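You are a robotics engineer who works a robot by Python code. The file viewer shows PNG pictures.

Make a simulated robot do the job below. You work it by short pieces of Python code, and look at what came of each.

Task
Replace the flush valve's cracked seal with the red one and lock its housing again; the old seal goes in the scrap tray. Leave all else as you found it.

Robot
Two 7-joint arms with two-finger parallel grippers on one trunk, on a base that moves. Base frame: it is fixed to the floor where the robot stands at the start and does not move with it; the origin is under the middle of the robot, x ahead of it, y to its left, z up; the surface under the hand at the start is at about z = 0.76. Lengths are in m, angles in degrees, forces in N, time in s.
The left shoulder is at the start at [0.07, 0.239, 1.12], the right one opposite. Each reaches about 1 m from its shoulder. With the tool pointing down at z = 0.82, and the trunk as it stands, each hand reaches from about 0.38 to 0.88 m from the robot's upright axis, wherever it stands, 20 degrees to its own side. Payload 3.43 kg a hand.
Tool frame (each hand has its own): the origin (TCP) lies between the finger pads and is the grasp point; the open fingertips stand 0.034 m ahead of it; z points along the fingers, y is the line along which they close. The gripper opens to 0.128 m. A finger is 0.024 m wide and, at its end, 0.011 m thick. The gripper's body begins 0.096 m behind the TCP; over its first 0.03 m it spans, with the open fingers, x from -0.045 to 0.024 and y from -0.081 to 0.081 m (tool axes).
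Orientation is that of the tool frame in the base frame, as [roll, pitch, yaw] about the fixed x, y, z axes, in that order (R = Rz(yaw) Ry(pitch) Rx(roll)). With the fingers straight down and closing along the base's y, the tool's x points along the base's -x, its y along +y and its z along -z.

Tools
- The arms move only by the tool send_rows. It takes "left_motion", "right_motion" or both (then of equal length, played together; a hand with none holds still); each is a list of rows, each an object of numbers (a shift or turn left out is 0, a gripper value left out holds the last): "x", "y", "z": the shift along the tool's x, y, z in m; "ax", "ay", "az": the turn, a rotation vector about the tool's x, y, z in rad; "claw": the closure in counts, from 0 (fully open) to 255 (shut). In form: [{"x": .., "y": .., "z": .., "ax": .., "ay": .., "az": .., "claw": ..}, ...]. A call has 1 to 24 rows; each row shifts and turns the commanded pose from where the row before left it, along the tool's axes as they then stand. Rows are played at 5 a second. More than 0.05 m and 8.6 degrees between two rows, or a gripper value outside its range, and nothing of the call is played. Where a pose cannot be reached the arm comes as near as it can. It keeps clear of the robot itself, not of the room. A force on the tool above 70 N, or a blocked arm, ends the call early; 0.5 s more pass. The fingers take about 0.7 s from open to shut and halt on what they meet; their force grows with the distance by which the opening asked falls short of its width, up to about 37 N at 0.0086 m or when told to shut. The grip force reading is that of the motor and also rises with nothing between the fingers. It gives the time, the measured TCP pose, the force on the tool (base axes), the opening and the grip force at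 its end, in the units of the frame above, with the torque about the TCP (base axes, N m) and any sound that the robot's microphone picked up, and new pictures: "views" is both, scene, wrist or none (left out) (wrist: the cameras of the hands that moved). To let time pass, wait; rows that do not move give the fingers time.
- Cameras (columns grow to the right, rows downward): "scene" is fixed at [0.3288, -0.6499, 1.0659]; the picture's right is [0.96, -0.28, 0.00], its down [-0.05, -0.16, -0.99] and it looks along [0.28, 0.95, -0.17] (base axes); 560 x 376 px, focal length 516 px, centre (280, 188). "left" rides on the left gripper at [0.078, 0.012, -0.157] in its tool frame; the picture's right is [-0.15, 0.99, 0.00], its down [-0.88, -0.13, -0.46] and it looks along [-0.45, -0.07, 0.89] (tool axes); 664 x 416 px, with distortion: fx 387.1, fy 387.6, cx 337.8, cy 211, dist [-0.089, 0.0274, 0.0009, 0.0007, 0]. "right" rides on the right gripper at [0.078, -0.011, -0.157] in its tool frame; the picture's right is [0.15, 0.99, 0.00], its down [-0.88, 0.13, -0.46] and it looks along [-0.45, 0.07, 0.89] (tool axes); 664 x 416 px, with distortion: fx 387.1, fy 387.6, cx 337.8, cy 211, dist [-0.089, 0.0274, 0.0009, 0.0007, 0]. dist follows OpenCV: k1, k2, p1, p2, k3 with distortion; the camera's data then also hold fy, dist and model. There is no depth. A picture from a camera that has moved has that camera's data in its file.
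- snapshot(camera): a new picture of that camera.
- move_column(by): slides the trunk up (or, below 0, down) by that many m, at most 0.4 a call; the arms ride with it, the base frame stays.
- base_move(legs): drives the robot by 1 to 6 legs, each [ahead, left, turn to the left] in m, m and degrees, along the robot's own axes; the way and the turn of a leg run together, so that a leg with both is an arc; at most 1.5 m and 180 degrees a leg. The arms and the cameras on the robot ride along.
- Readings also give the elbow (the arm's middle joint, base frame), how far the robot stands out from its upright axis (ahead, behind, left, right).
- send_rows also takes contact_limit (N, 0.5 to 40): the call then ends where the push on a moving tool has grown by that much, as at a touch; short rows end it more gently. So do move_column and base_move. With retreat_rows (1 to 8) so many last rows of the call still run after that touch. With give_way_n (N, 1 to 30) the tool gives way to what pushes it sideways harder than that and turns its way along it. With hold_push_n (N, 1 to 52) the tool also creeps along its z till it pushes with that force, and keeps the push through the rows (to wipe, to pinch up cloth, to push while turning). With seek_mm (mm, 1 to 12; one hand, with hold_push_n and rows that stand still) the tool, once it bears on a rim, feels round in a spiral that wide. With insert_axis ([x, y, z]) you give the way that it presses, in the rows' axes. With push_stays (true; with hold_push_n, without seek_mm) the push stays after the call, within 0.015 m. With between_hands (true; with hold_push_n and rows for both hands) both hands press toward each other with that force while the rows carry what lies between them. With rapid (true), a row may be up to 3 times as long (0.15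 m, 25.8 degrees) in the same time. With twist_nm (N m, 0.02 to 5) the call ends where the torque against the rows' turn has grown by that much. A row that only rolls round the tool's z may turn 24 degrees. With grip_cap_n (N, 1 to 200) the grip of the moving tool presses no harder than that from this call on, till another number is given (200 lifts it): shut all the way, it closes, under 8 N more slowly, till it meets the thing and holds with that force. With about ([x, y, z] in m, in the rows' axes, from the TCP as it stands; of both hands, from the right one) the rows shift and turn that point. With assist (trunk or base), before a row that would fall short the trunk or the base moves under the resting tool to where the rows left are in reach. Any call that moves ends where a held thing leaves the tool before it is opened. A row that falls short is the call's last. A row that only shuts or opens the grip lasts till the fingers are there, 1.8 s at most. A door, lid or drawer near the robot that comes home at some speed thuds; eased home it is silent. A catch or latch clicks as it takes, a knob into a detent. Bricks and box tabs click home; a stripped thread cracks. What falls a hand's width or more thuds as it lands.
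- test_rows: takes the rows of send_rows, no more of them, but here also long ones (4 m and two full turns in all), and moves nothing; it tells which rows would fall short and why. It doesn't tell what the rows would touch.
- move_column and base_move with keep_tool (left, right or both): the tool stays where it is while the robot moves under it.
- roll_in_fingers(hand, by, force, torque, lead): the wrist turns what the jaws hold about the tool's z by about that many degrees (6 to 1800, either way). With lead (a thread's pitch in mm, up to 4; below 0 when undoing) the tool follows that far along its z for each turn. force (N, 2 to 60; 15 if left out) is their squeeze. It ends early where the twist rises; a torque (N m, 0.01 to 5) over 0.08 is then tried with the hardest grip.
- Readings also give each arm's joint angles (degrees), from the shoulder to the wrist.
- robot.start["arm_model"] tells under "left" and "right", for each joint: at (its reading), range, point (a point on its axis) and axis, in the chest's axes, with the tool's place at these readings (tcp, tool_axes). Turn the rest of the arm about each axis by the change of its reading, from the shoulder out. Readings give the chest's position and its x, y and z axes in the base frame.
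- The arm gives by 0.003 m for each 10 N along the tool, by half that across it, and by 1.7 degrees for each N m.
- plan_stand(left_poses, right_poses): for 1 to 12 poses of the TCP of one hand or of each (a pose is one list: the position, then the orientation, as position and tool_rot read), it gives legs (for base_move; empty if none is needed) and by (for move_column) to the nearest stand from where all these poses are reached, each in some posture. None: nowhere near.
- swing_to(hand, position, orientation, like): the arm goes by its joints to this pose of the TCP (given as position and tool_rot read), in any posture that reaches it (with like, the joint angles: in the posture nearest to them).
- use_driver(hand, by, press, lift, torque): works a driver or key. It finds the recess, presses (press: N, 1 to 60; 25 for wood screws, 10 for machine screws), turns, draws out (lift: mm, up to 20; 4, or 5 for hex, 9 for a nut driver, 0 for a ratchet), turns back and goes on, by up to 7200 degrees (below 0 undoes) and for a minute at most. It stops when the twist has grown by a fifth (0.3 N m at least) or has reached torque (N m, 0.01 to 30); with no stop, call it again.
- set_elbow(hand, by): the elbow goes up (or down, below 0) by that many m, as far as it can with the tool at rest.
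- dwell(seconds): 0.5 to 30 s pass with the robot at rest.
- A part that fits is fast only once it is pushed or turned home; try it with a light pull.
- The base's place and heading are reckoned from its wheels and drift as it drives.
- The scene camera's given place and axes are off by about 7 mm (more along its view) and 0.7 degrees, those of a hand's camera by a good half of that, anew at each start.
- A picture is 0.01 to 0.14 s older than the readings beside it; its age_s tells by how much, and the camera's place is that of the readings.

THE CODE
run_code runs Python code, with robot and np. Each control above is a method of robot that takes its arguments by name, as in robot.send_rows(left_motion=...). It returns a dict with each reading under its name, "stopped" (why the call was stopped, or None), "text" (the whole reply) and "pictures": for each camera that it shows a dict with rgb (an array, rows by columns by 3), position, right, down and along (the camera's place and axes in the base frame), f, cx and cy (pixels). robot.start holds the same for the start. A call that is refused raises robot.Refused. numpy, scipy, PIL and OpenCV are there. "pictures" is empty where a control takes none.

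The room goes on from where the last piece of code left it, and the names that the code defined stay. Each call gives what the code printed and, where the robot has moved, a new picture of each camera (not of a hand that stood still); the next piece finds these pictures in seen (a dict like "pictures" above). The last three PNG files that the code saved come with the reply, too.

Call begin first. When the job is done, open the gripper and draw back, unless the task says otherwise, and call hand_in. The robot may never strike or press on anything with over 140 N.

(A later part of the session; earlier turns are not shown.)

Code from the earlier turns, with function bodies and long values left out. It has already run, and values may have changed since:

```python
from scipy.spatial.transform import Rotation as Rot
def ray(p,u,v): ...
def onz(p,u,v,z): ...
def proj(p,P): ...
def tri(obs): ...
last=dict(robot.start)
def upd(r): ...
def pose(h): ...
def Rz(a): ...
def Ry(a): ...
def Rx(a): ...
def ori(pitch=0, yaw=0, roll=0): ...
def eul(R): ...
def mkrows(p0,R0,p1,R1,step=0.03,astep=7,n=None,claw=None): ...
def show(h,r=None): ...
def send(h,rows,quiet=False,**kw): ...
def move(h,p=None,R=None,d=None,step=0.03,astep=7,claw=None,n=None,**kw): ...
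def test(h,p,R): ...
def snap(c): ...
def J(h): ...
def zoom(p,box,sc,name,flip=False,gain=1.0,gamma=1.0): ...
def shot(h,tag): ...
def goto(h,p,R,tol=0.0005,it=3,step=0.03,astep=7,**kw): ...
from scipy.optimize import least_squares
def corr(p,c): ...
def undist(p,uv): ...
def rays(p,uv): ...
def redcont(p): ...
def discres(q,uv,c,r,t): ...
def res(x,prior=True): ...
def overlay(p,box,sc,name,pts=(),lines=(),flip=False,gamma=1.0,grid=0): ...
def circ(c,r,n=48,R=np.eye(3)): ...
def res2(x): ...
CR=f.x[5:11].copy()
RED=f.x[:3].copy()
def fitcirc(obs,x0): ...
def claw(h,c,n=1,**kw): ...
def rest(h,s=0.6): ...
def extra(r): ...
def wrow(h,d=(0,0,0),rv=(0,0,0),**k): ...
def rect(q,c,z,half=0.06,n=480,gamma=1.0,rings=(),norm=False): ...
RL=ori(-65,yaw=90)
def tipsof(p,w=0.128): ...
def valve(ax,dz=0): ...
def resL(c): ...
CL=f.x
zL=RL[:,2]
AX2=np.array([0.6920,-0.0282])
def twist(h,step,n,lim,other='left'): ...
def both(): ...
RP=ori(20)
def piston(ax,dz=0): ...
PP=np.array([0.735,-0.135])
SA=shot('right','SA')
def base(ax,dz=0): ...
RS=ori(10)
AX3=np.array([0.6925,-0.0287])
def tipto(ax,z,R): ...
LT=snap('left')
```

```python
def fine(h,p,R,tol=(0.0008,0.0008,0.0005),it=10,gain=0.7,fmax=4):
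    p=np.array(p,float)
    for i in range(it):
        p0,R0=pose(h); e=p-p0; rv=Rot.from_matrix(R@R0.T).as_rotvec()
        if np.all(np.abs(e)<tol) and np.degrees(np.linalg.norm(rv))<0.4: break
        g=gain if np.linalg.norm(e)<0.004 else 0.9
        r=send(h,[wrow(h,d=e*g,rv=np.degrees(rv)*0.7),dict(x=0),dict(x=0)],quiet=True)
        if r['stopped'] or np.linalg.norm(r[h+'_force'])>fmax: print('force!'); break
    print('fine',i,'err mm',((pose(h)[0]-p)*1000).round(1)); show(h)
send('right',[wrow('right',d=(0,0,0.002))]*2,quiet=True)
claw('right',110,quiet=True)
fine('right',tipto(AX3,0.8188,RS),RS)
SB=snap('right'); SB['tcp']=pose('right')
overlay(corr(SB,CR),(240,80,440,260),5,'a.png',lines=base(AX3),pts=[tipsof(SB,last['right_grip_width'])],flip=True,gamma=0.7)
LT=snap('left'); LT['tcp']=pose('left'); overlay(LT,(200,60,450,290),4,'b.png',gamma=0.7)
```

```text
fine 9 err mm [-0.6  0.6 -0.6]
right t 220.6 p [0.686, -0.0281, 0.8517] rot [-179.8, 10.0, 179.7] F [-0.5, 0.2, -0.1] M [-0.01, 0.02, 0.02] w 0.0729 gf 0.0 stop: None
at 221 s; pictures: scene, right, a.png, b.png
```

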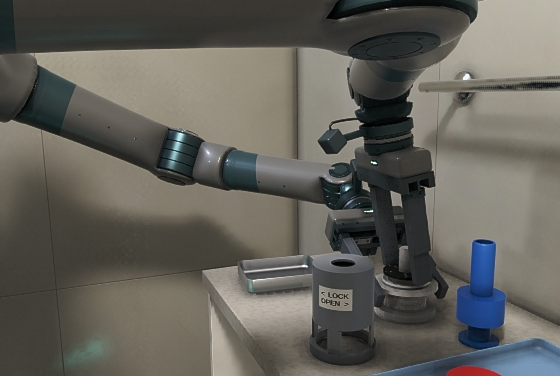

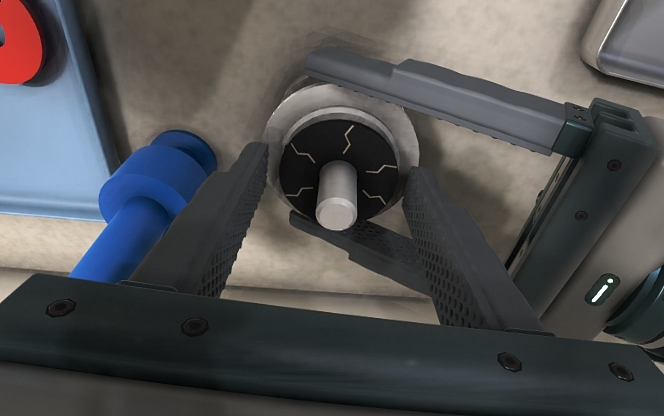

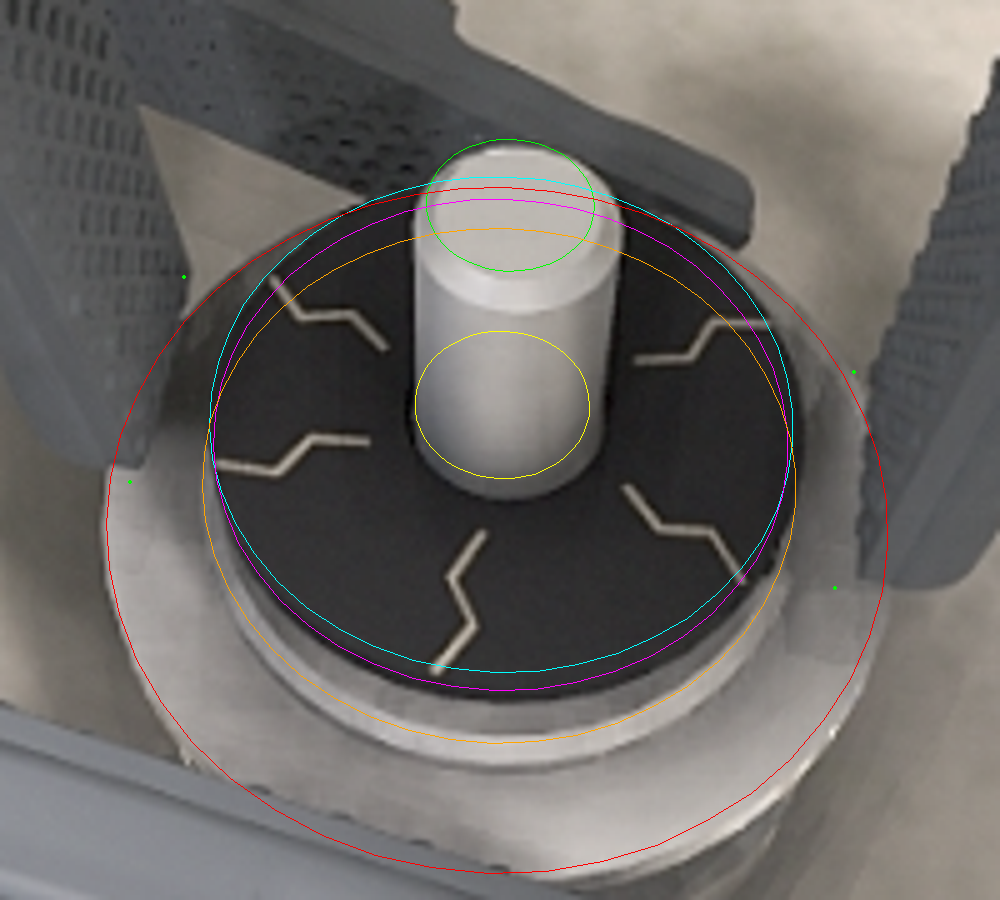

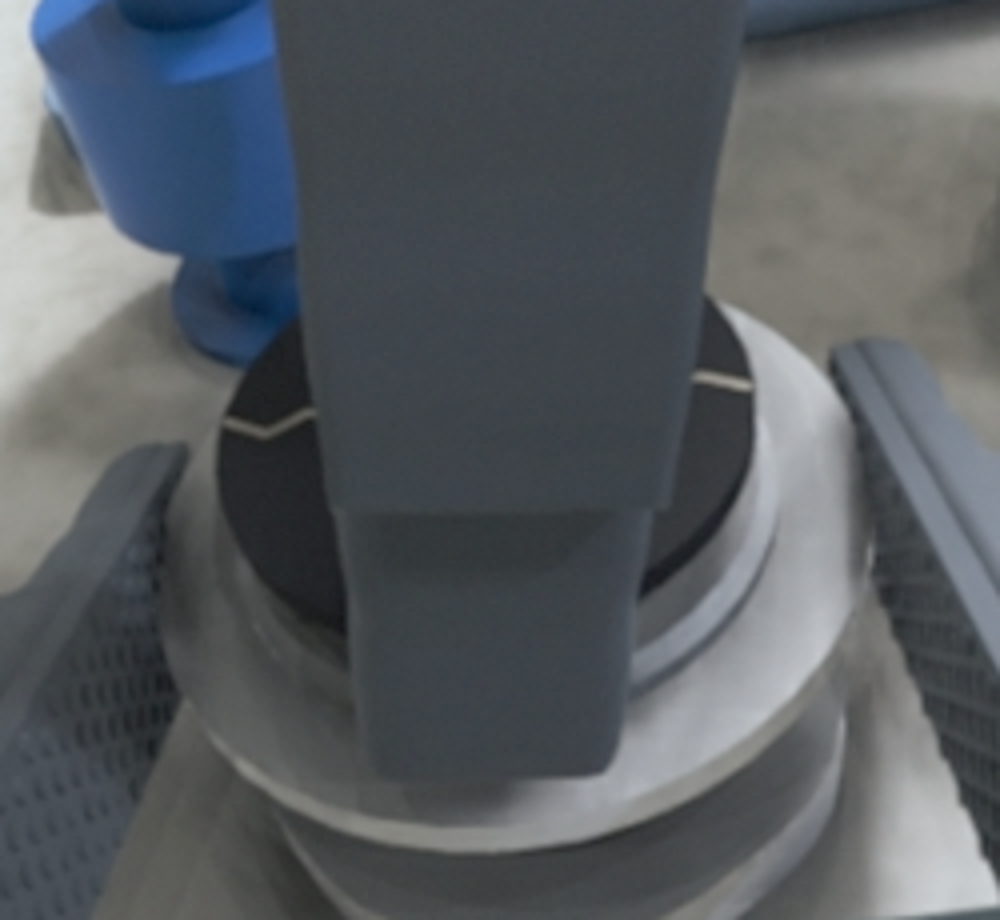

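```python
claw('right',128); claw('right',255,grip_cap_n=14); rest('right')
SC=snap('right'); SC['tcp']=pose('right')
for i in range(6):
    r=send('right',[wrow('right',d=(0,0,0.0015)),dict(x=0)],quiet=True); both(); print(r['right_grip_width'],r['right_gripper_force']); extra(r)
    if r['right_force'][2]<-8: break
LT=snap('left'); LT['tcp']=pose('left'); overlay(LT,(200,60,450,290),4,'b.png',gamma=0.7)
```

```text
right t 221.2 p [0.6867, -0.0295, 0.8517] rot [-179.9, 10.1, -179.8] F [-0.8, 0.2, -0.4] M [0.02, -0.03, -0.03] w 0.064 gf 0.1 stop: None
right t 222.4 p [0.6879, -0.028, 0.8526] rot [-179.7, 9.8, -179.9] F [1.3, -0.6, 0.0] M [-0.01, 0.0, 0.01] w 0.0601 gf 11.5 stop: None
right t 223.0 p [0.6867, -0.0303, 0.8519] rot [179.9, 9.9, -179.9] F [0.1, 0.2, 0.8] M [0.03, -0.02, -0.01] w 0.0601 gf 10.5 stop: None
223.8 [0.6863, -0.0289, 0.8529] [179.8, 9.8, -179.9] F [-0.1, 0.2, -0.2] M [0.01, 0.01, -0.03] | L [0.6914, -0.0178, 0.8043] [0.5, 0.0, 0.1] [-0.08, -0.04, -0.01]
0.0601 11.2
224.8 [0.6868, -0.0273, 0.8558] [179.9, 9.8, -179.9] F [-0.1, 0.2, -0.4] M [0.0, -0.02, -0.02] | L [0.6914, -0.0178, 0.8043] [0.5, 0.2, 0.3] [-0.04, -0.02, -0.02]
0.0601 11.7
225.6 [0.6882, -0.0305, 0.8574] [179.9, 9.8, -179.9] F [-0.6, -0.6, 1.1] M [-0.04, 0.02, -0.06] | L [0.6914, -0.0178, 0.8043] [-1.0, 0.2, -0.1] [-0.07, -0.02, -0.02]
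0.0601 11.2
226.1 [0.688, -0.0273, 0.8592] [179.9, 9.8, -179.9] F [0.8, 0.1, 0.0] M [-0.02, 0.0, 0.03] | L [0.6914, -0.0178, 0.8043] [-0.4, 0.1, 0.5] [-0.07, -0.04, 0.01]
0.0601 11.3
226.6 [0.6857, -0.029, 0.8606] [179.9, 9.8, -179.9] F [-0.4, 0.2, -0.2] M [0.01, 0.01, -0.03] | L [0.6914, -0.0178, 0.8043] [-0.4, 0.3, 0.2] [-0.05, -0.05, 0.0]
0.0601 11.2
227.1 [0.6872, -0.03, 0.8617] [179.9, 9.8, -179.9] F [0.0, 0.5, -0.2] M [0.0, 0.0, 0.02] | L [0.6914, -0.0178, 0.8043] [-0.9, 0.2, 0.2] [-0.06, 0.0, 0.01]
0.0601 11.1
at 227 s; pictures: scene, right, b.png
```

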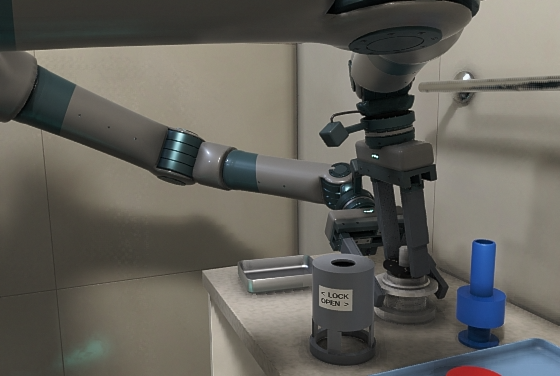

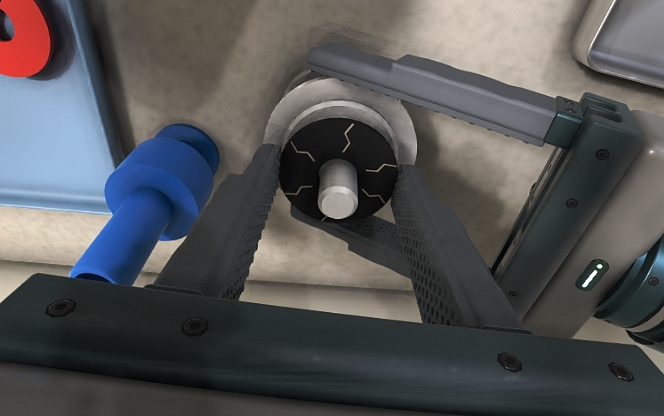

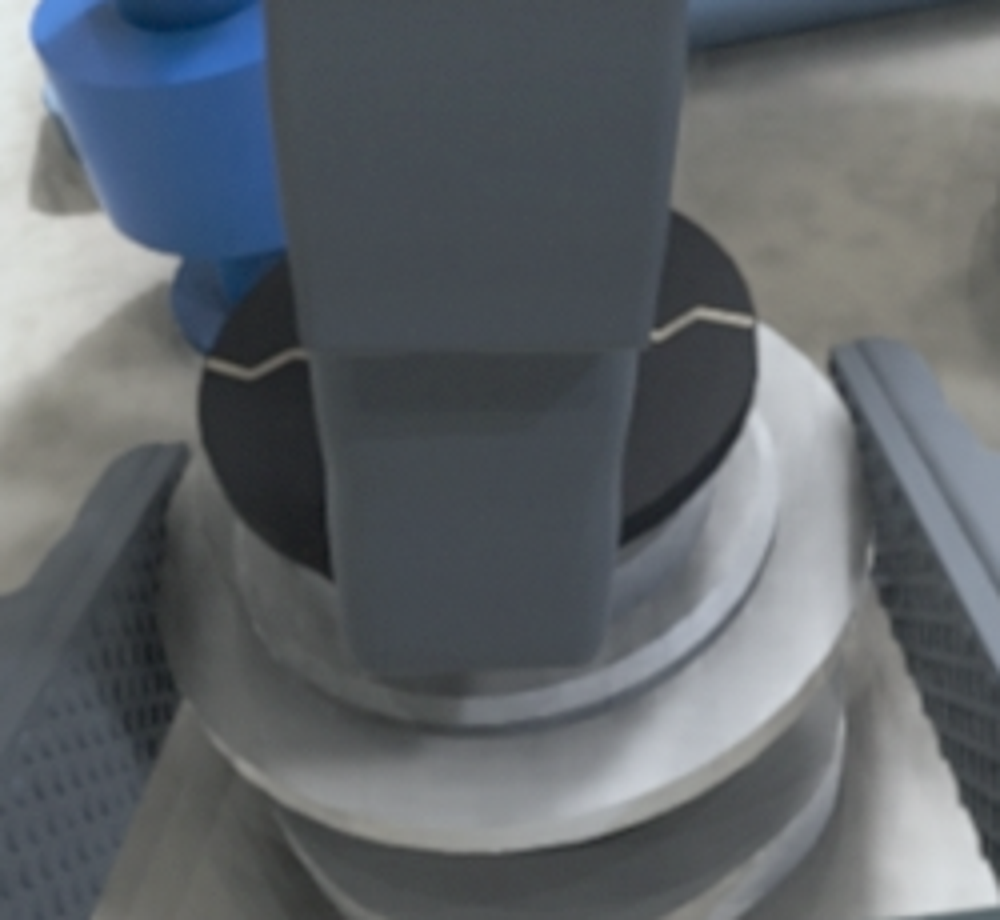

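```python
r=send('right',[wrow('right',d=(0,0,0.003))]*13,contact_limit=4)
if not r['stopped']: r=move('right',d=(-0.03,-0.01,0.04),R=ori(10),step=0.015)
LE=snap('left'); LE['tcp']=pose('left'); overlay(LE,(200,60,450,290),4,'b.png',gamma=0.9)
```

```text
right t 230.1 p [0.6854, -0.0285, 0.9001] rot [179.9, 10.2, 180.0] F [0.2, -0.1, 0.0] M [-0.02, 0.02, -0.03] w 0.0601 gf 10.8 stop: None
right t 231.4 p [0.6574, -0.0385, 0.9422] rot [-179.7, 9.7, -180.0] F [-0.1, -0.5, -0.9] M [-0.01, 0.0, 0.01] w 0.0601 gf 11.4 stop: None
at 231 s; pictures: scene, right, b.png
```

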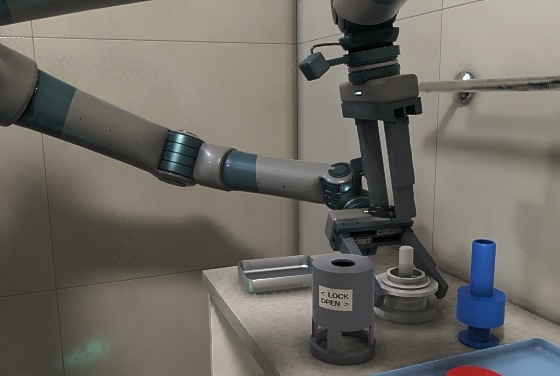

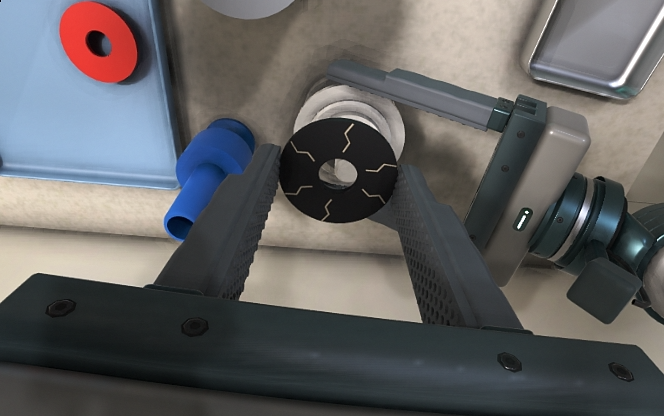

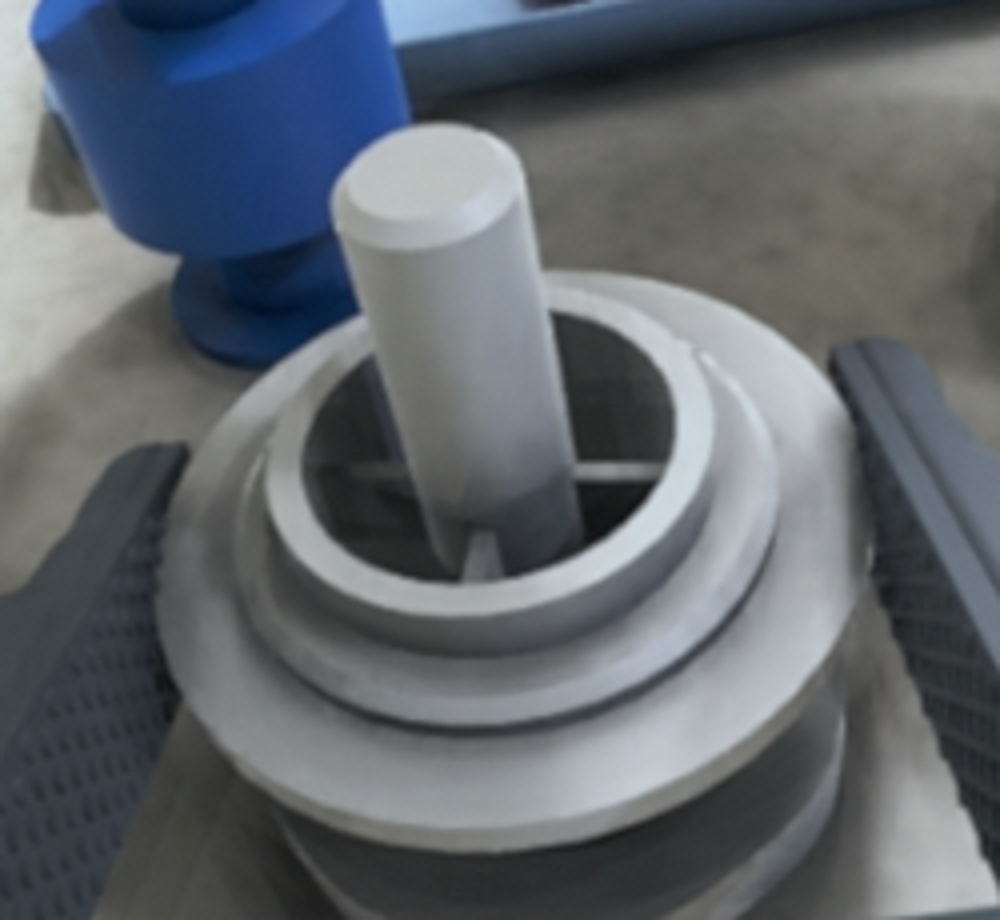

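```python
LGRIP=pose('left')
claw('left',78); claw('left',0)
move('left',d=-0.09*zL,step=0.015,quiet=True)
move('left',[0.68,0.33,0.93],RL,quiet=True); show('left'); J('left')
move('right',[0.60,0.02,0.96],ori(10,yaw=40),quiet=True)
RT=ori(10,yaw=88)
move('right',tipto([0.561,0.144],0.84,RT),RT,quiet=True); ST=shot('right','ST'); J('right')
tr=np.array([[0.499,0.099,0.785],[0.621,0.094,0.785],[0.625,0.190,0.785],[0.503,0.195,0.785],[0.499,0.099,0.785]])
overlay(corr(ST,CR),(150,0,550,300),3,'a.png',lines=[tr,circ([0.561,0.144,0.765],0.03)],grid=20)
```

```text
left t 232.0 p [0.6913, -0.0181, 0.8041] rot [179.4, -65.2, -89.6] F [-0.6, -0.5, 0.2] M [0.03, 0.0, -0.01] w 0.0889 gf 0.0 stop: None
left t 232.6 p [0.6928, -0.0174, 0.8037] rot [179.2, -65.1, -89.3] F [-0.1, 0.5, -0.5] M [0.0, 0.02, 0.02] w 0.1278 gf 0.1 stop: None
left t 237.6 p [0.681, 0.331, 0.9323] rot [179.6, -64.7, -89.5] F [-0.4, -0.1, 0.6] M [0.0, 0.03, -0.01] w 0.1278 gf 0.1 stop: None
left [68.3, 52.5, -63.5, 64.6, 138.6, -83.1, 95.8] [0.3418, 0.5644, 1.0323]
right t 242.6 p [0.5608, 0.1392, 0.8757] rot [-179.8, 10.4, -91.6] F [0.5, 0.6, -0.1] M [-0.02, 0.0, -0.01] w 0.0601 gf 10.7 stop: None
right [89.6, 4.5, -91.9, 91.0, 89.5, -77.6, -1.7] [0.4992, -0.2387, 1.1235]
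at 243 s; pictures: scene, right, left, a.png
```

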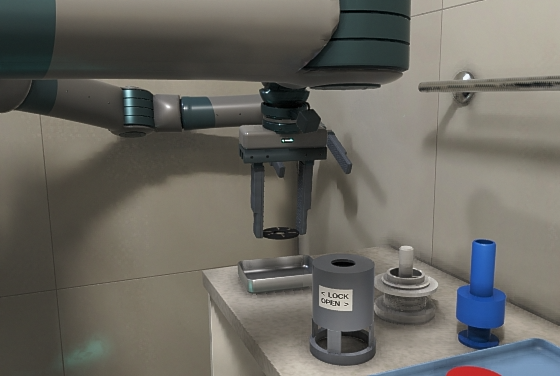

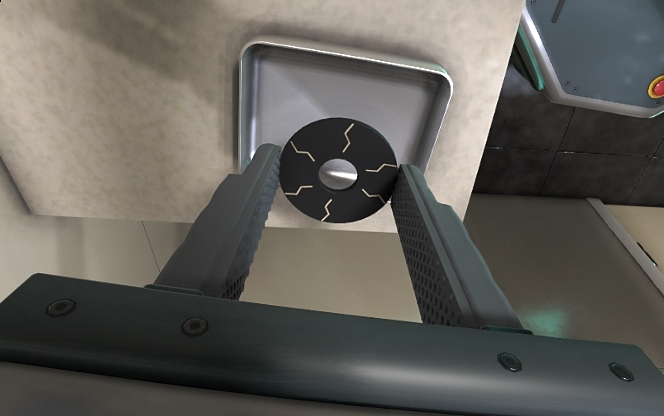

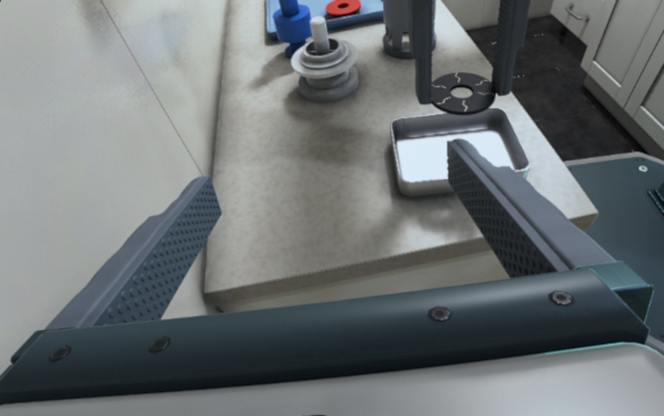

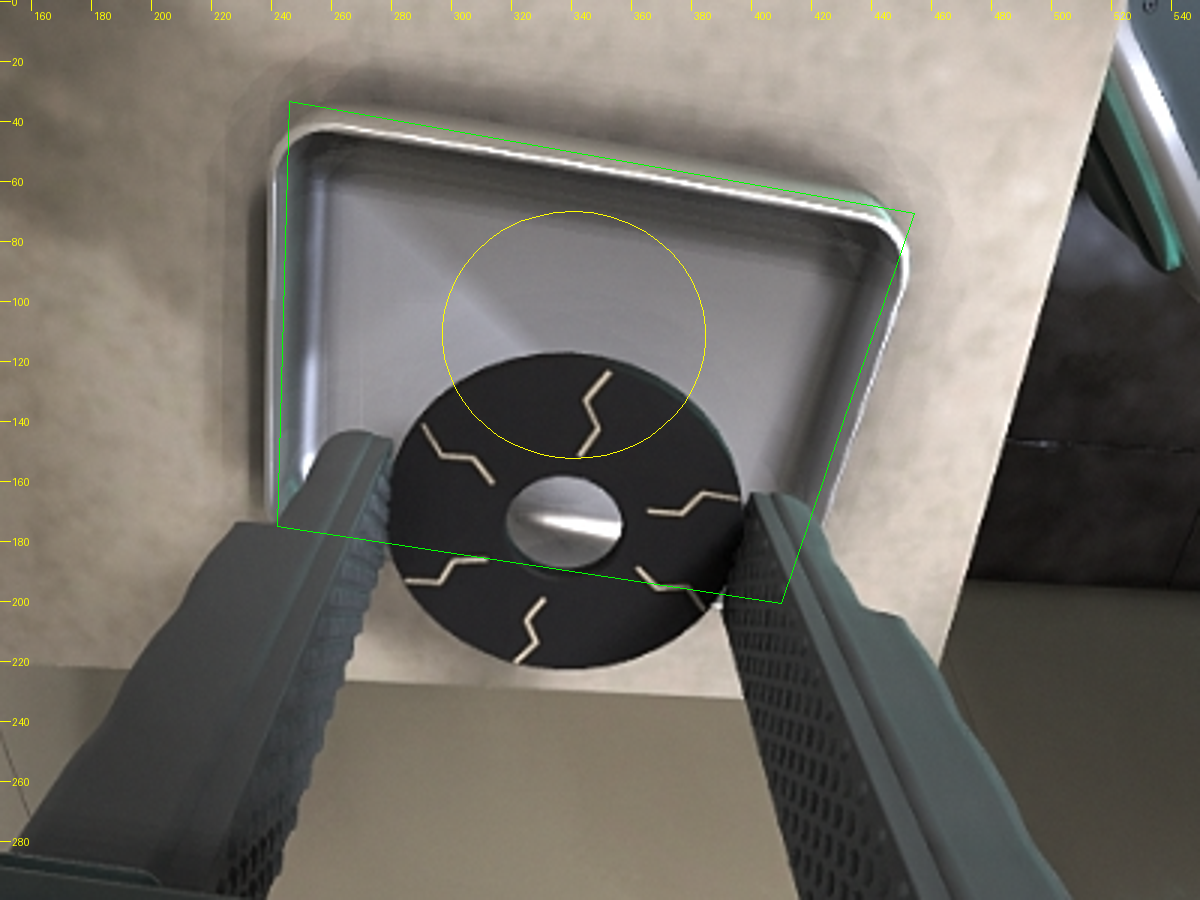

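```python
move('right',tipto([0.5625,0.146],0.78,RT),RT,step=0.012,contact_limit=3)
r=send('right',[wrow('right',d=(0,0,-0.0015))]*14,contact_limit=2.5)
p,R=pose('right'); print(p+0.034*R[:,2])
claw('right',120); 
move('right',d=(0,0,0.05),step=0.012,quiet=True)
move('right',d=(0,0,0.06),quiet=True); show('right')
```

```text
right t 245.5 p [0.5614, 0.1405, 0.8125] rot [179.9, 9.7, -92.2] F [0.1, -0.6, -0.1] M [0.04, 0.0, 0.01] w 0.0601 gf 11.0 stop: None
right t 248.4 p [0.5597, 0.1397, 0.7984] rot [-180.0, 9.7, -92.2] F [-0.3, -0.3, 1.2] M [-0.03, -0.04, 0.0] w 0.0601 gf 10.8 stop: stopped in row 12 (right hand): the force on the tool changed by as much as was asked; the commanded pose now lies on the row's line, as far along as the tool got
   > stopped in row 12 (right hand): the force on the tool changed by as much as was asked; the commanded pose now lies on the row's line, as far along as the tool got
[0.5599 0.1454 0.7649]
right t 249.3 p [0.5597, 0.1399, 0.7985] rot [179.9, 9.6, -92.2] F [-0.3, -0.4, 0.4] M [-0.01, 0.01, -0.02] w 0.0671 gf 0.0 stop: None
right t 251.8 p [0.56, 0.1403, 0.9099] rot [179.9, 9.6, -92.3] F [0.1, 0.3, -0.4] M [0.01, 0.01, -0.01] w 0.0671 gf 0.1 stop: None
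at 252 s; pictures: scene, right
```

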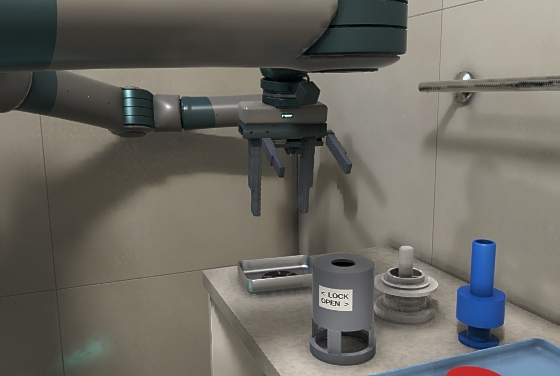

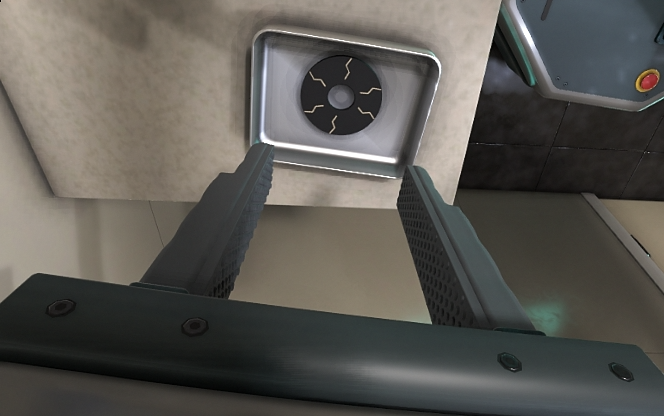

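```python
move('right',[0.58,0.03,0.97],ori(10,yaw=88),quiet=True)
RR_=ori(10,yaw=90)
move('right',[0.64,-0.235,0.96],RR_,claw=100,quiet=True)
move('right',tipto(RED[:2],0.80,RR_),RR_,quiet=True,step=0.02); RA=shot('right','RA'); J('right')
def fitred(p,z=None,r=0.0302):
    uv=redcont(p); q=corr(p,CR)
    g=least_squares(lambda y:discres(q,uv,y,r,0.004)*1000,np.array([RED[0],RED[1],0.778]),x_scale=1e-3); return g.x,np.std(g.fun)
print(fitred(RA))
move('left',[0.69,0.12,0.875],RL,quiet=True)
move('left',LGRIP[0]-0.04*zL,RL,quiet=True,step=0.015); L6=shot('left','L6')
def base2(ax,dz=0): return [circ([*ax,z+dz],r) for z,r in [(0.8545,0.0075),(0.818,0.026),(0.810,0.032),(0.804,0.043),(0.800,0.043)]]
overlay(corr(L6,CL),(220,40,460,260),4,'a.png',lines=base2(AX3))
```

```text
right t 258.3 p [0.655, -0.2432, 0.8347] rot [-179.8, 9.4, -89.9] F [1.0, -0.3, 0.7] M [0.01, 0.0, -0.01] w 0.0783 gf 0.1 stop: None
right [83.3, 43.3, -86.2, 91.6, 91.1, -82.0, -42.4] [0.4004, -0.5074, 1.0797]
(array([ 0.6555, -0.2352,  0.777 ]), np.float64(0.1608432680546789))
left t 263.7 p [0.6889, 0.019, 0.8208] rot [-179.5, -64.9, -90.5] F [0.2, -0.3, 0.5] M [0.01, 0.02, -0.01] w 0.1278 gf 0.0 stop: None
at 264 s; pictures: scene, right, left, a.png
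```

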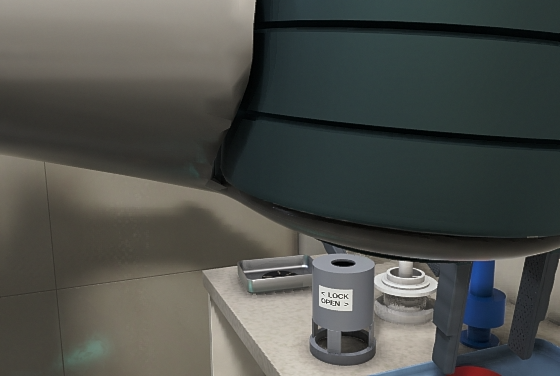

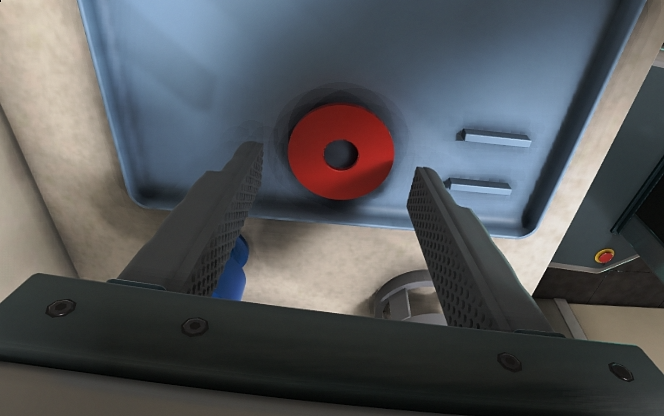

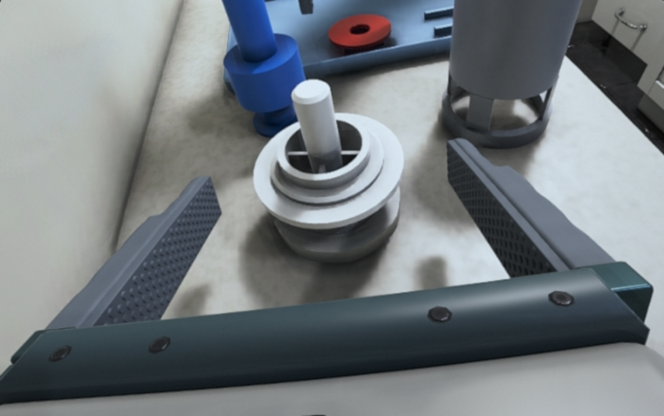

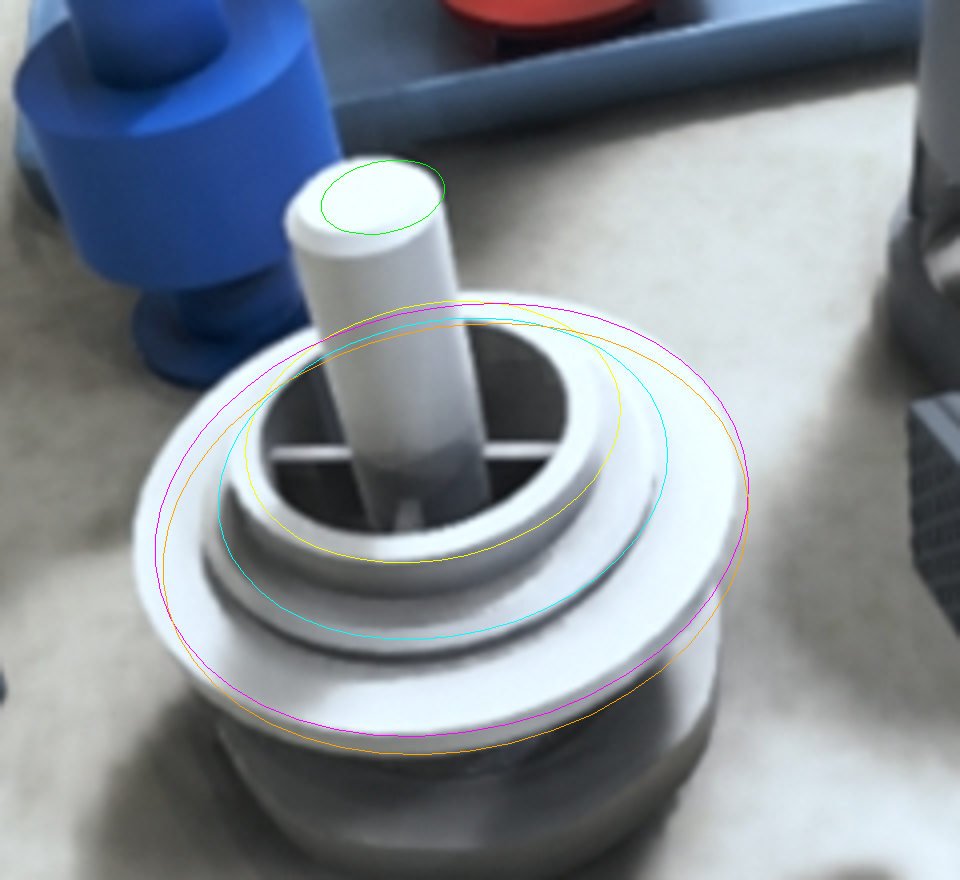

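```python
move('left',[0.694,-0.0178,0.8035],RL,step=0.008,contact_limit=4)
claw('left',72,quiet=True); claw('left',84); claw('left',255); rest('left')
LF=snap('left'); LF['tcp']=pose('left')
c,_=fitred(RA); p0,R0=RA['tcp']
d=tipto(c[:2],c[2]-0.005,RR_)-p0; print(d)
send('right',mkrows(p0,R0,p0+d,RR_,step=0.005),contact_limit=3)
RB=shot('right','RB'); c,s_=fitred(RB); p,R=RB['tcp']; print(c,s_,'seal top centre rel tip',c-(p+0.034*R[:,2]))
overlay(corr(RB,CR),(240,80,440,260),5,'a.png',pts=[tipsof(RB,last['right_grip_width'])],flip=True,gamma=0.7)
```

```text
left t 265.7 p [0.6964, -0.019, 0.8044] rot [-180.0, -65.3, -90.1] F [1.3, -0.4, -0.3] M [0.0, 0.0, -0.01] w 0.1278 gf 0.1 stop: None
left t 266.9 p [0.6952, -0.0205, 0.8073] rot [179.8, -65.3, -89.9] F [0.9, 0.1, 0.2] M [0.03, 0.01, 0.01] w 0.0863 gf 1.1 stop: None
left t 267.7 p [0.6952, -0.0205, 0.8073] rot [179.8, -65.3, -89.9] F [0.1, 0.2, 0.1] M [-0.04, 0.02, 0.01] w 0.0857 gf 35.7 stop: None
left t 268.3 p [0.6953, -0.0206, 0.8073] rot [179.8, -65.3, -89.9] F [-0.7, 0.5, 1.5] M [-0.02, -0.04, -0.01] w 0.0857 gf 35.8 stop: None
[ 0.0005  0.0021 -0.0292]
right t 270.7 p [0.658, -0.2381, 0.8044] rot [179.8, 10.2, -90.0] F [-0.2, -1.0, 0.3] M [-0.03, 0.0, 0.0] w 0.0783 gf 0.1 stop: None
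right t 271.2 p [0.658, -0.2381, 0.8045] rot [179.8, 10.2, -90.0] F [-0.7, -0.8, 0.0] M [0.01, -0.01, 0.01] w 0.0783 gf 0.1 stop: None
[ 0.6561 -0.2367  0.778 ] 0.20240733265330235 seal top centre rel tip [-0.0017 -0.0046  0.007 ]
at 271 s; pictures: scene, right, left, a.png
```

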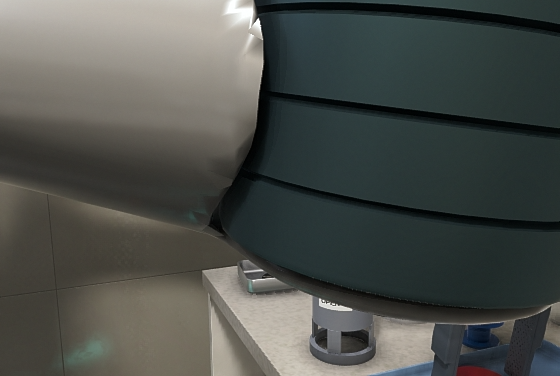

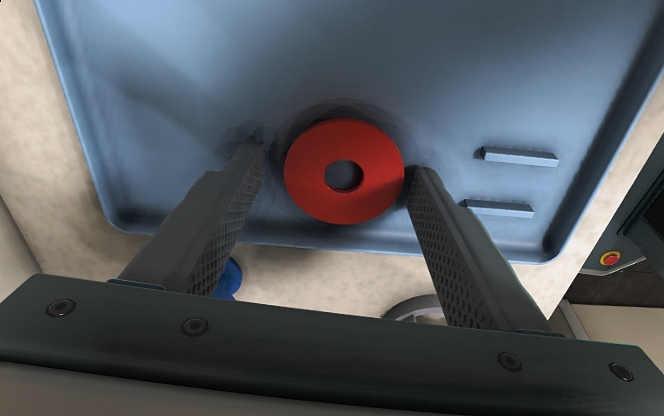

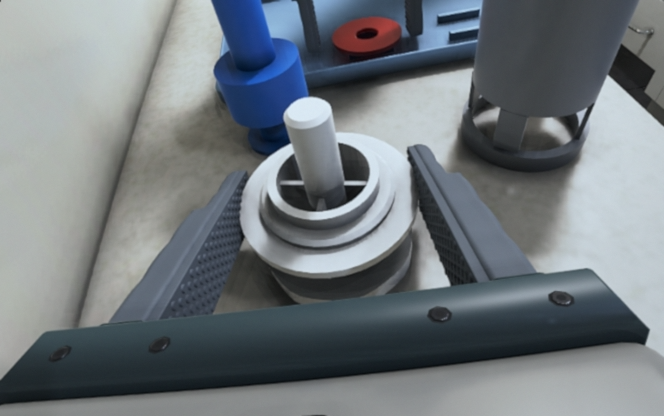

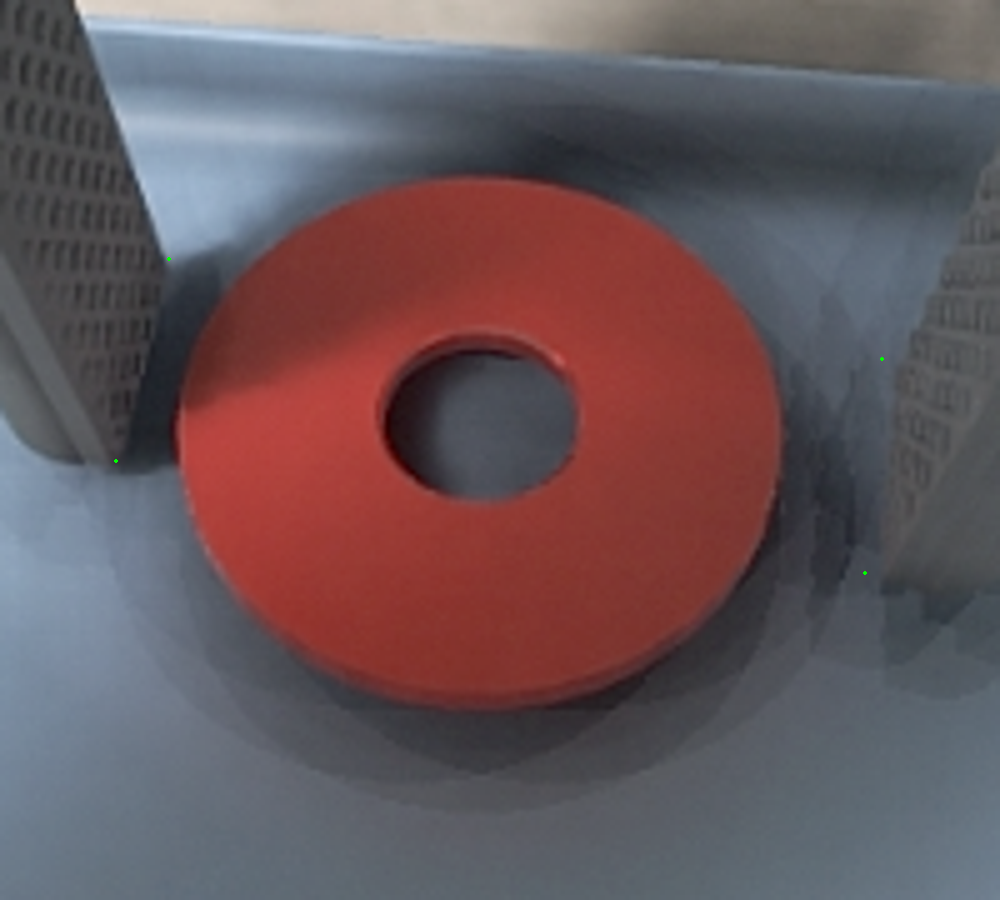

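```python
for i in range(4):
    RB=shot('right','RB'); c,s_=fitred(RB); p,R=RB['tcp']; e=c-(p+0.034*R[:,2])-np.array([0,0,0.005]); print(e*1000)
    if np.abs(e).max()<0.0013: break
    send('right',[wrow('right',d=e*0.8),dict(x=0)],quiet=True)
claw('right',126,quiet=True); claw('right',255,grip_cap_n=14); rest('right')
send('right',[wrow('right',d=(0,0,0.005))]*6,contact_limit=4)
RC=shot('right','RC'); c,s_=fitred(RC); p,R=RC['tcp']; print(c,s_,'seal top centre rel tip',c-(p+0.034*R[:,2]))
```

```text
right t 271.8 p [0.658, -0.238, 0.8045] rot [179.8, 10.2, -90.0] F [0.5, -1.0, -0.4] M [0.02, -0.01, -0.01] w 0.0783 gf 0.1 stop: None
[-1.7226 -4.6472  1.7463]
right t 272.8 p [0.656, -0.2412, 0.8053] rot [179.8, 10.2, -90.0] F [0.7, -0.6, -0.6] M [-0.03, 0.02, 0.01] w 0.0783 gf 0.0 stop: None
[-0.3211  0.2555  1.218 ]
right t 275.2 p [0.6562, -0.2415, 0.8056] rot [179.7, 10.2, -90.4] F [-0.6, 0.5, -0.1] M [-0.03, 0.03, 0.02] w 0.061 gf 10.9 stop: None
right t 275.8 p [0.656, -0.2409, 0.8057] rot [-180.0, 10.1, -90.4] F [-0.4, -1.1, 0.4] M [0.02, 0.03, -0.01] w 0.061 gf 11.1 stop: None
right t 277.5 p [0.6565, -0.2428, 0.8366] rot [179.9, 10.4, -90.5] F [0.0, 0.4, 0.4] M [-0.02, 0.04, 0.0] w 0.061 gf 11.0 stop: None
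right t 278.0 p [0.6566, -0.2428, 0.8366] rot [179.9, 10.4, -90.5] F [0.6, 0.4, 0.2] M [0.03, 0.01, 0.04] w 0.061 gf 11.4 stop: None
[ 0.6581 -0.2351  0.8096] 0.9861824010779657 seal top centre rel tip [0.0015 0.0016 0.0064]
at 278 s; pictures: scene, right
```

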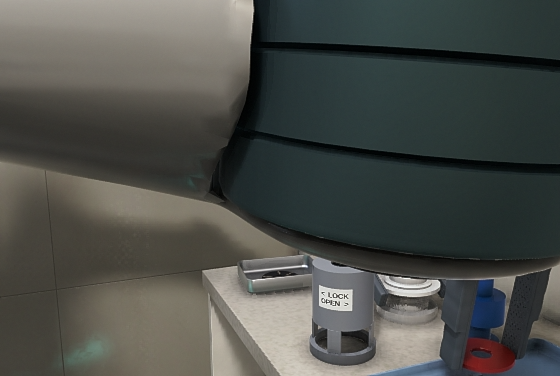

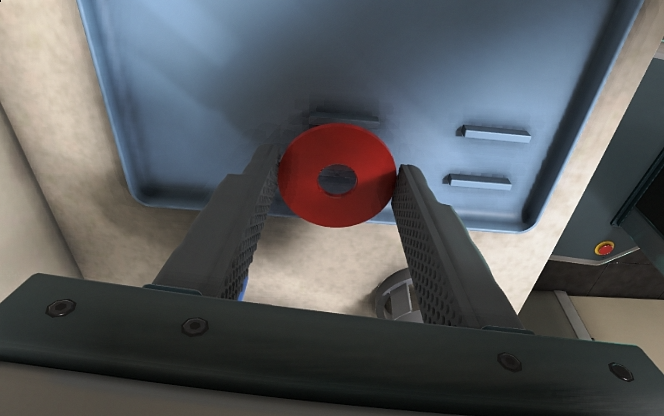

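```python
move('right',[0.65,-0.23,0.96],RR_,step=0.02,quiet=True)
move('right',[0.66,-0.06,0.96],RS,step=0.02,quiet=True)
AX4=np.array([0.694,-0.0287])
move('right',tipto(AX4,0.885,RS),RS,step=0.015,quiet=True)
move('right',tipto(AX4,0.862,RS),RS,step=0.005,contact_limit=2.5)
RD=shot('right','RD'); LD2=snap('left'); LD2['tcp']=pose('left')
overlay(corr(RD,CR),(270,100,410,240),7,'a.png',grid=10)
overlay(corr(LD2,CL),(200,20,450,260),4,'b.png',grid=10)
```

```text
right t 287.5 p [0.689, -0.0278, 0.8957] rot [180.0, 10.1, -180.0] F [-0.8, -0.5, 0.0] M [0.0, 0.01, -0.02] w 0.061 gf 11.0 stop: None
right t 288.0 p [0.6888, -0.0279, 0.8957] rot [180.0, 10.1, -180.0] F [0.4, 0.2, 0.1] M [0.0, -0.02, 0.0] w 0.061 gf 11.3 stop: None
at 288 s; pictures: scene, right, a.png, b.png
```

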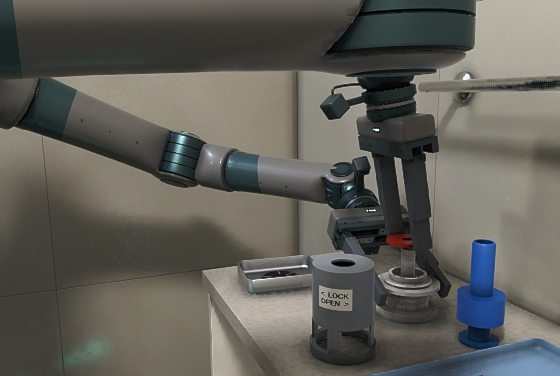

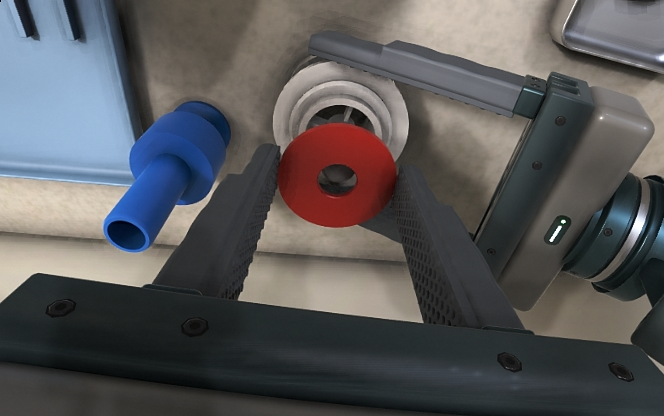

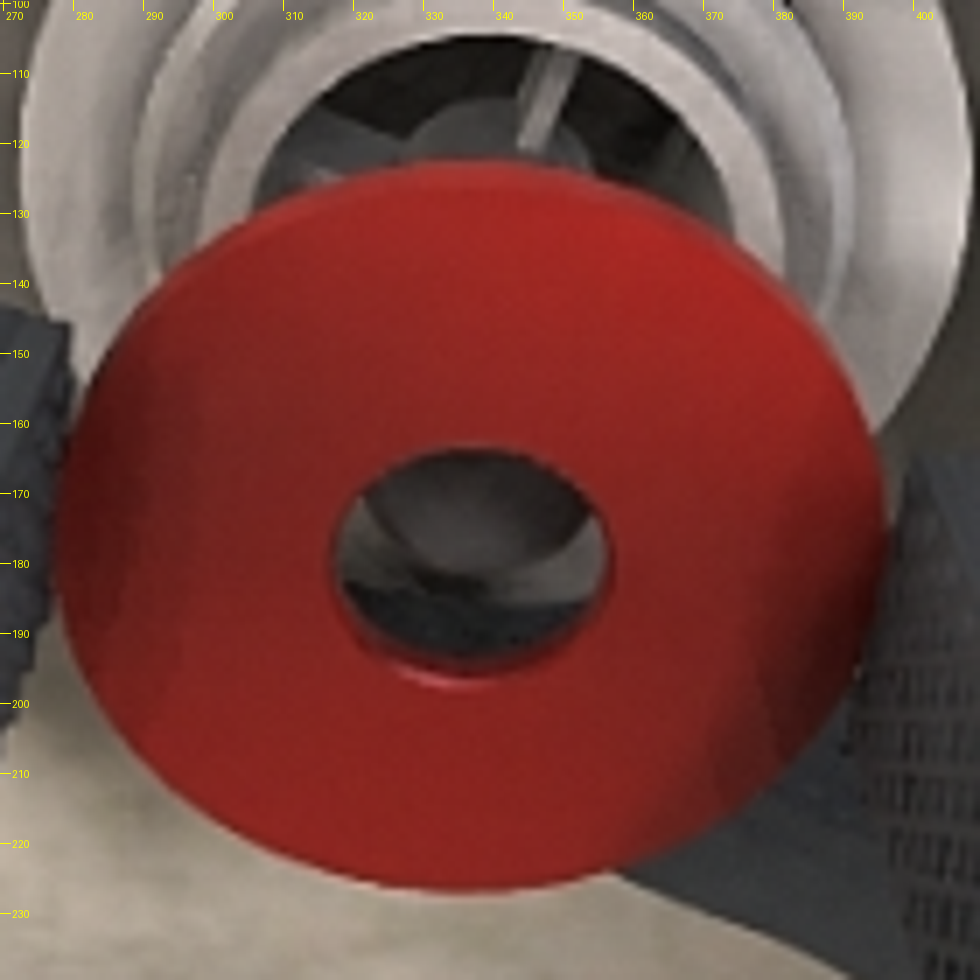

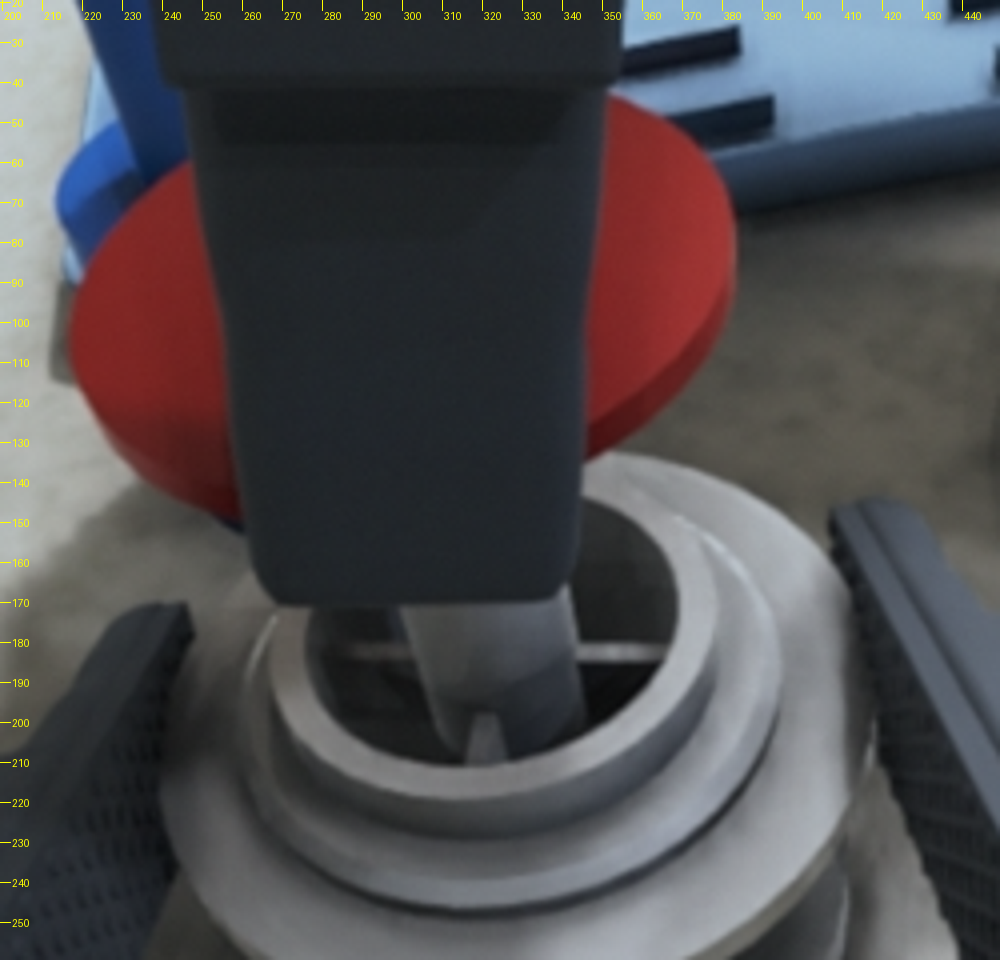

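```python
def fitcirc2(q,uv,x0,free):
    x0=np.array(x0,float); uv=np.array(uv,float); d=rays(q,uv); o=q['position']
    def rs(y):
        x=x0.copy(); x[free]=y
        X=o+d*((x[2]-o[2])/d[:,2:3]); return (np.linalg.norm(X[:,:2]-x[:2],axis=1)-x[3])*1000
    f=least_squares(rs,x0[free],x_scale=1e-3); x=x0.copy(); x[free]=f.x; return x,round(float(np.std(f.fun)),2)
q=corr(RD,CR); p,R=RD['tcp']; zt=(p+0.034*R[:,2])[2]+0.0062
print('hole',fitcirc2(q,[(337,163.4),(316.8,178),(357.3,180),(335,198),(322,168),(352,169),(352,191.5),(321,191)],[*AX4,zt,0.01],[0,1,3]))
print('seal far rim',fitcirc2(q,[(277.5,176),(283,199),(300,217),(337,227),(370,218),(390,197),(396.3,176)],[*AX4,zt,0.03],[0,1,3]))
print('seat inner',fitcirc2(q,[(305,130),(312,117),(323,108.5),(339,104.3),(357,109),(368,119),(374.3,133)],[*AX4,0.818,0.022],[0,1,3]))
print('flange',fitcirc2(q,[(274,100),(272.3,121),(276,141),(408.3,122),(406,105),(404,145),(395,160)],[*AX4,0.804,0.043],[0,1,3]))
print('post',fitcirc2(q,[(321,171),(327,178),(337,181.5),(347,179),(354,172.5)],[*AX4,0.8525,0.0095],[0,1]))
ql=corr(LD2,CL)
print('L seat inner',fitcirc2(ql,[(275.5,182),(285,202),(317,211.3),(350,201),(369,171),(362,152),(346,143.5)],[*AX4,0.818,0.022],[0,1,3]))
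print('L seal',fitcirc2(ql,[(216.8,104),(226,76),(246,60),(353,42),(374,56),(383.3,82),(370,108),(347,125.5)],[*AX4,zt,0.03],[0,1,3]))
```

```text
hole (array([ 0.6952, -0.0276,  0.8684,  0.0104]), 0.16)
seal far rim (array([ 0.6956, -0.0281,  0.8684,  0.0302]), 0.35)
seat inner (array([ 0.6963, -0.0271,  0.818 ,  0.0215]), 0.16)
flange (array([ 0.6956, -0.0271,  0.804 ,  0.0441]), 0.42)
post (array([ 0.6963, -0.0273,  0.8525,  0.0095]), 0.1)
L seat inner (array([ 0.6979, -0.0292,  0.818 ,  0.0219]), 0.2)
L seal (array([ 0.6981, -0.0257,  0.8684,  0.0308]), 0.63)
at 288 s; pictures: none, as the robot has not moved
```

```python
send('right',[wrow('right',d=(0.0005,0.0004,-0.004))],quiet=True)
r=send('right',[wrow('right',d=(0,0,-0.0015))]*12,contact_limit=2.5); both()
RE=shot('right','RE'); LD3=snap('left'); LD3['tcp']=pose('left')
overlay(corr(RE,CR),(260,90,420,250),6,'a.png',flip=True)
```

```text
right t 291.2 p [0.6885, -0.0296, 0.8861] rot [179.7, 9.9, -179.9] F [0.5, 0.6, 0.1] M [0.02, 0.0, 0.01] w 0.061 gf 11.2 stop: stopped in row 6 (right hand): the force on the tool changed by as much as was asked; the commanded pose now lies on the row's line, as far along as the tool got
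   > stopped in row 6 (right hand): the force on the tool changed by as much as was asked; the commanded pose now lies on the row's line, as far along as the tool got
291.2 [0.6885, -0.0296, 0.8861] [179.7, 9.9, -179.9] F [0.5, 0.6, 0.1] M [0.02, 0.0, 0.01] | L [0.6949, -0.0185, 0.8062] [-0.2, -1.1, 0.9] [0.02, -0.1, -0.05]
right t 291.7 p [0.6884, -0.0297, 0.8861] rot [179.7, 9.9, -179.9] F [-0.5, 0.7, 0.3] M [0.06, 0.03, 0.02] w 0.061 gf 11.4 stop: None
at 292 s; pictures: scene, right, a.png
```

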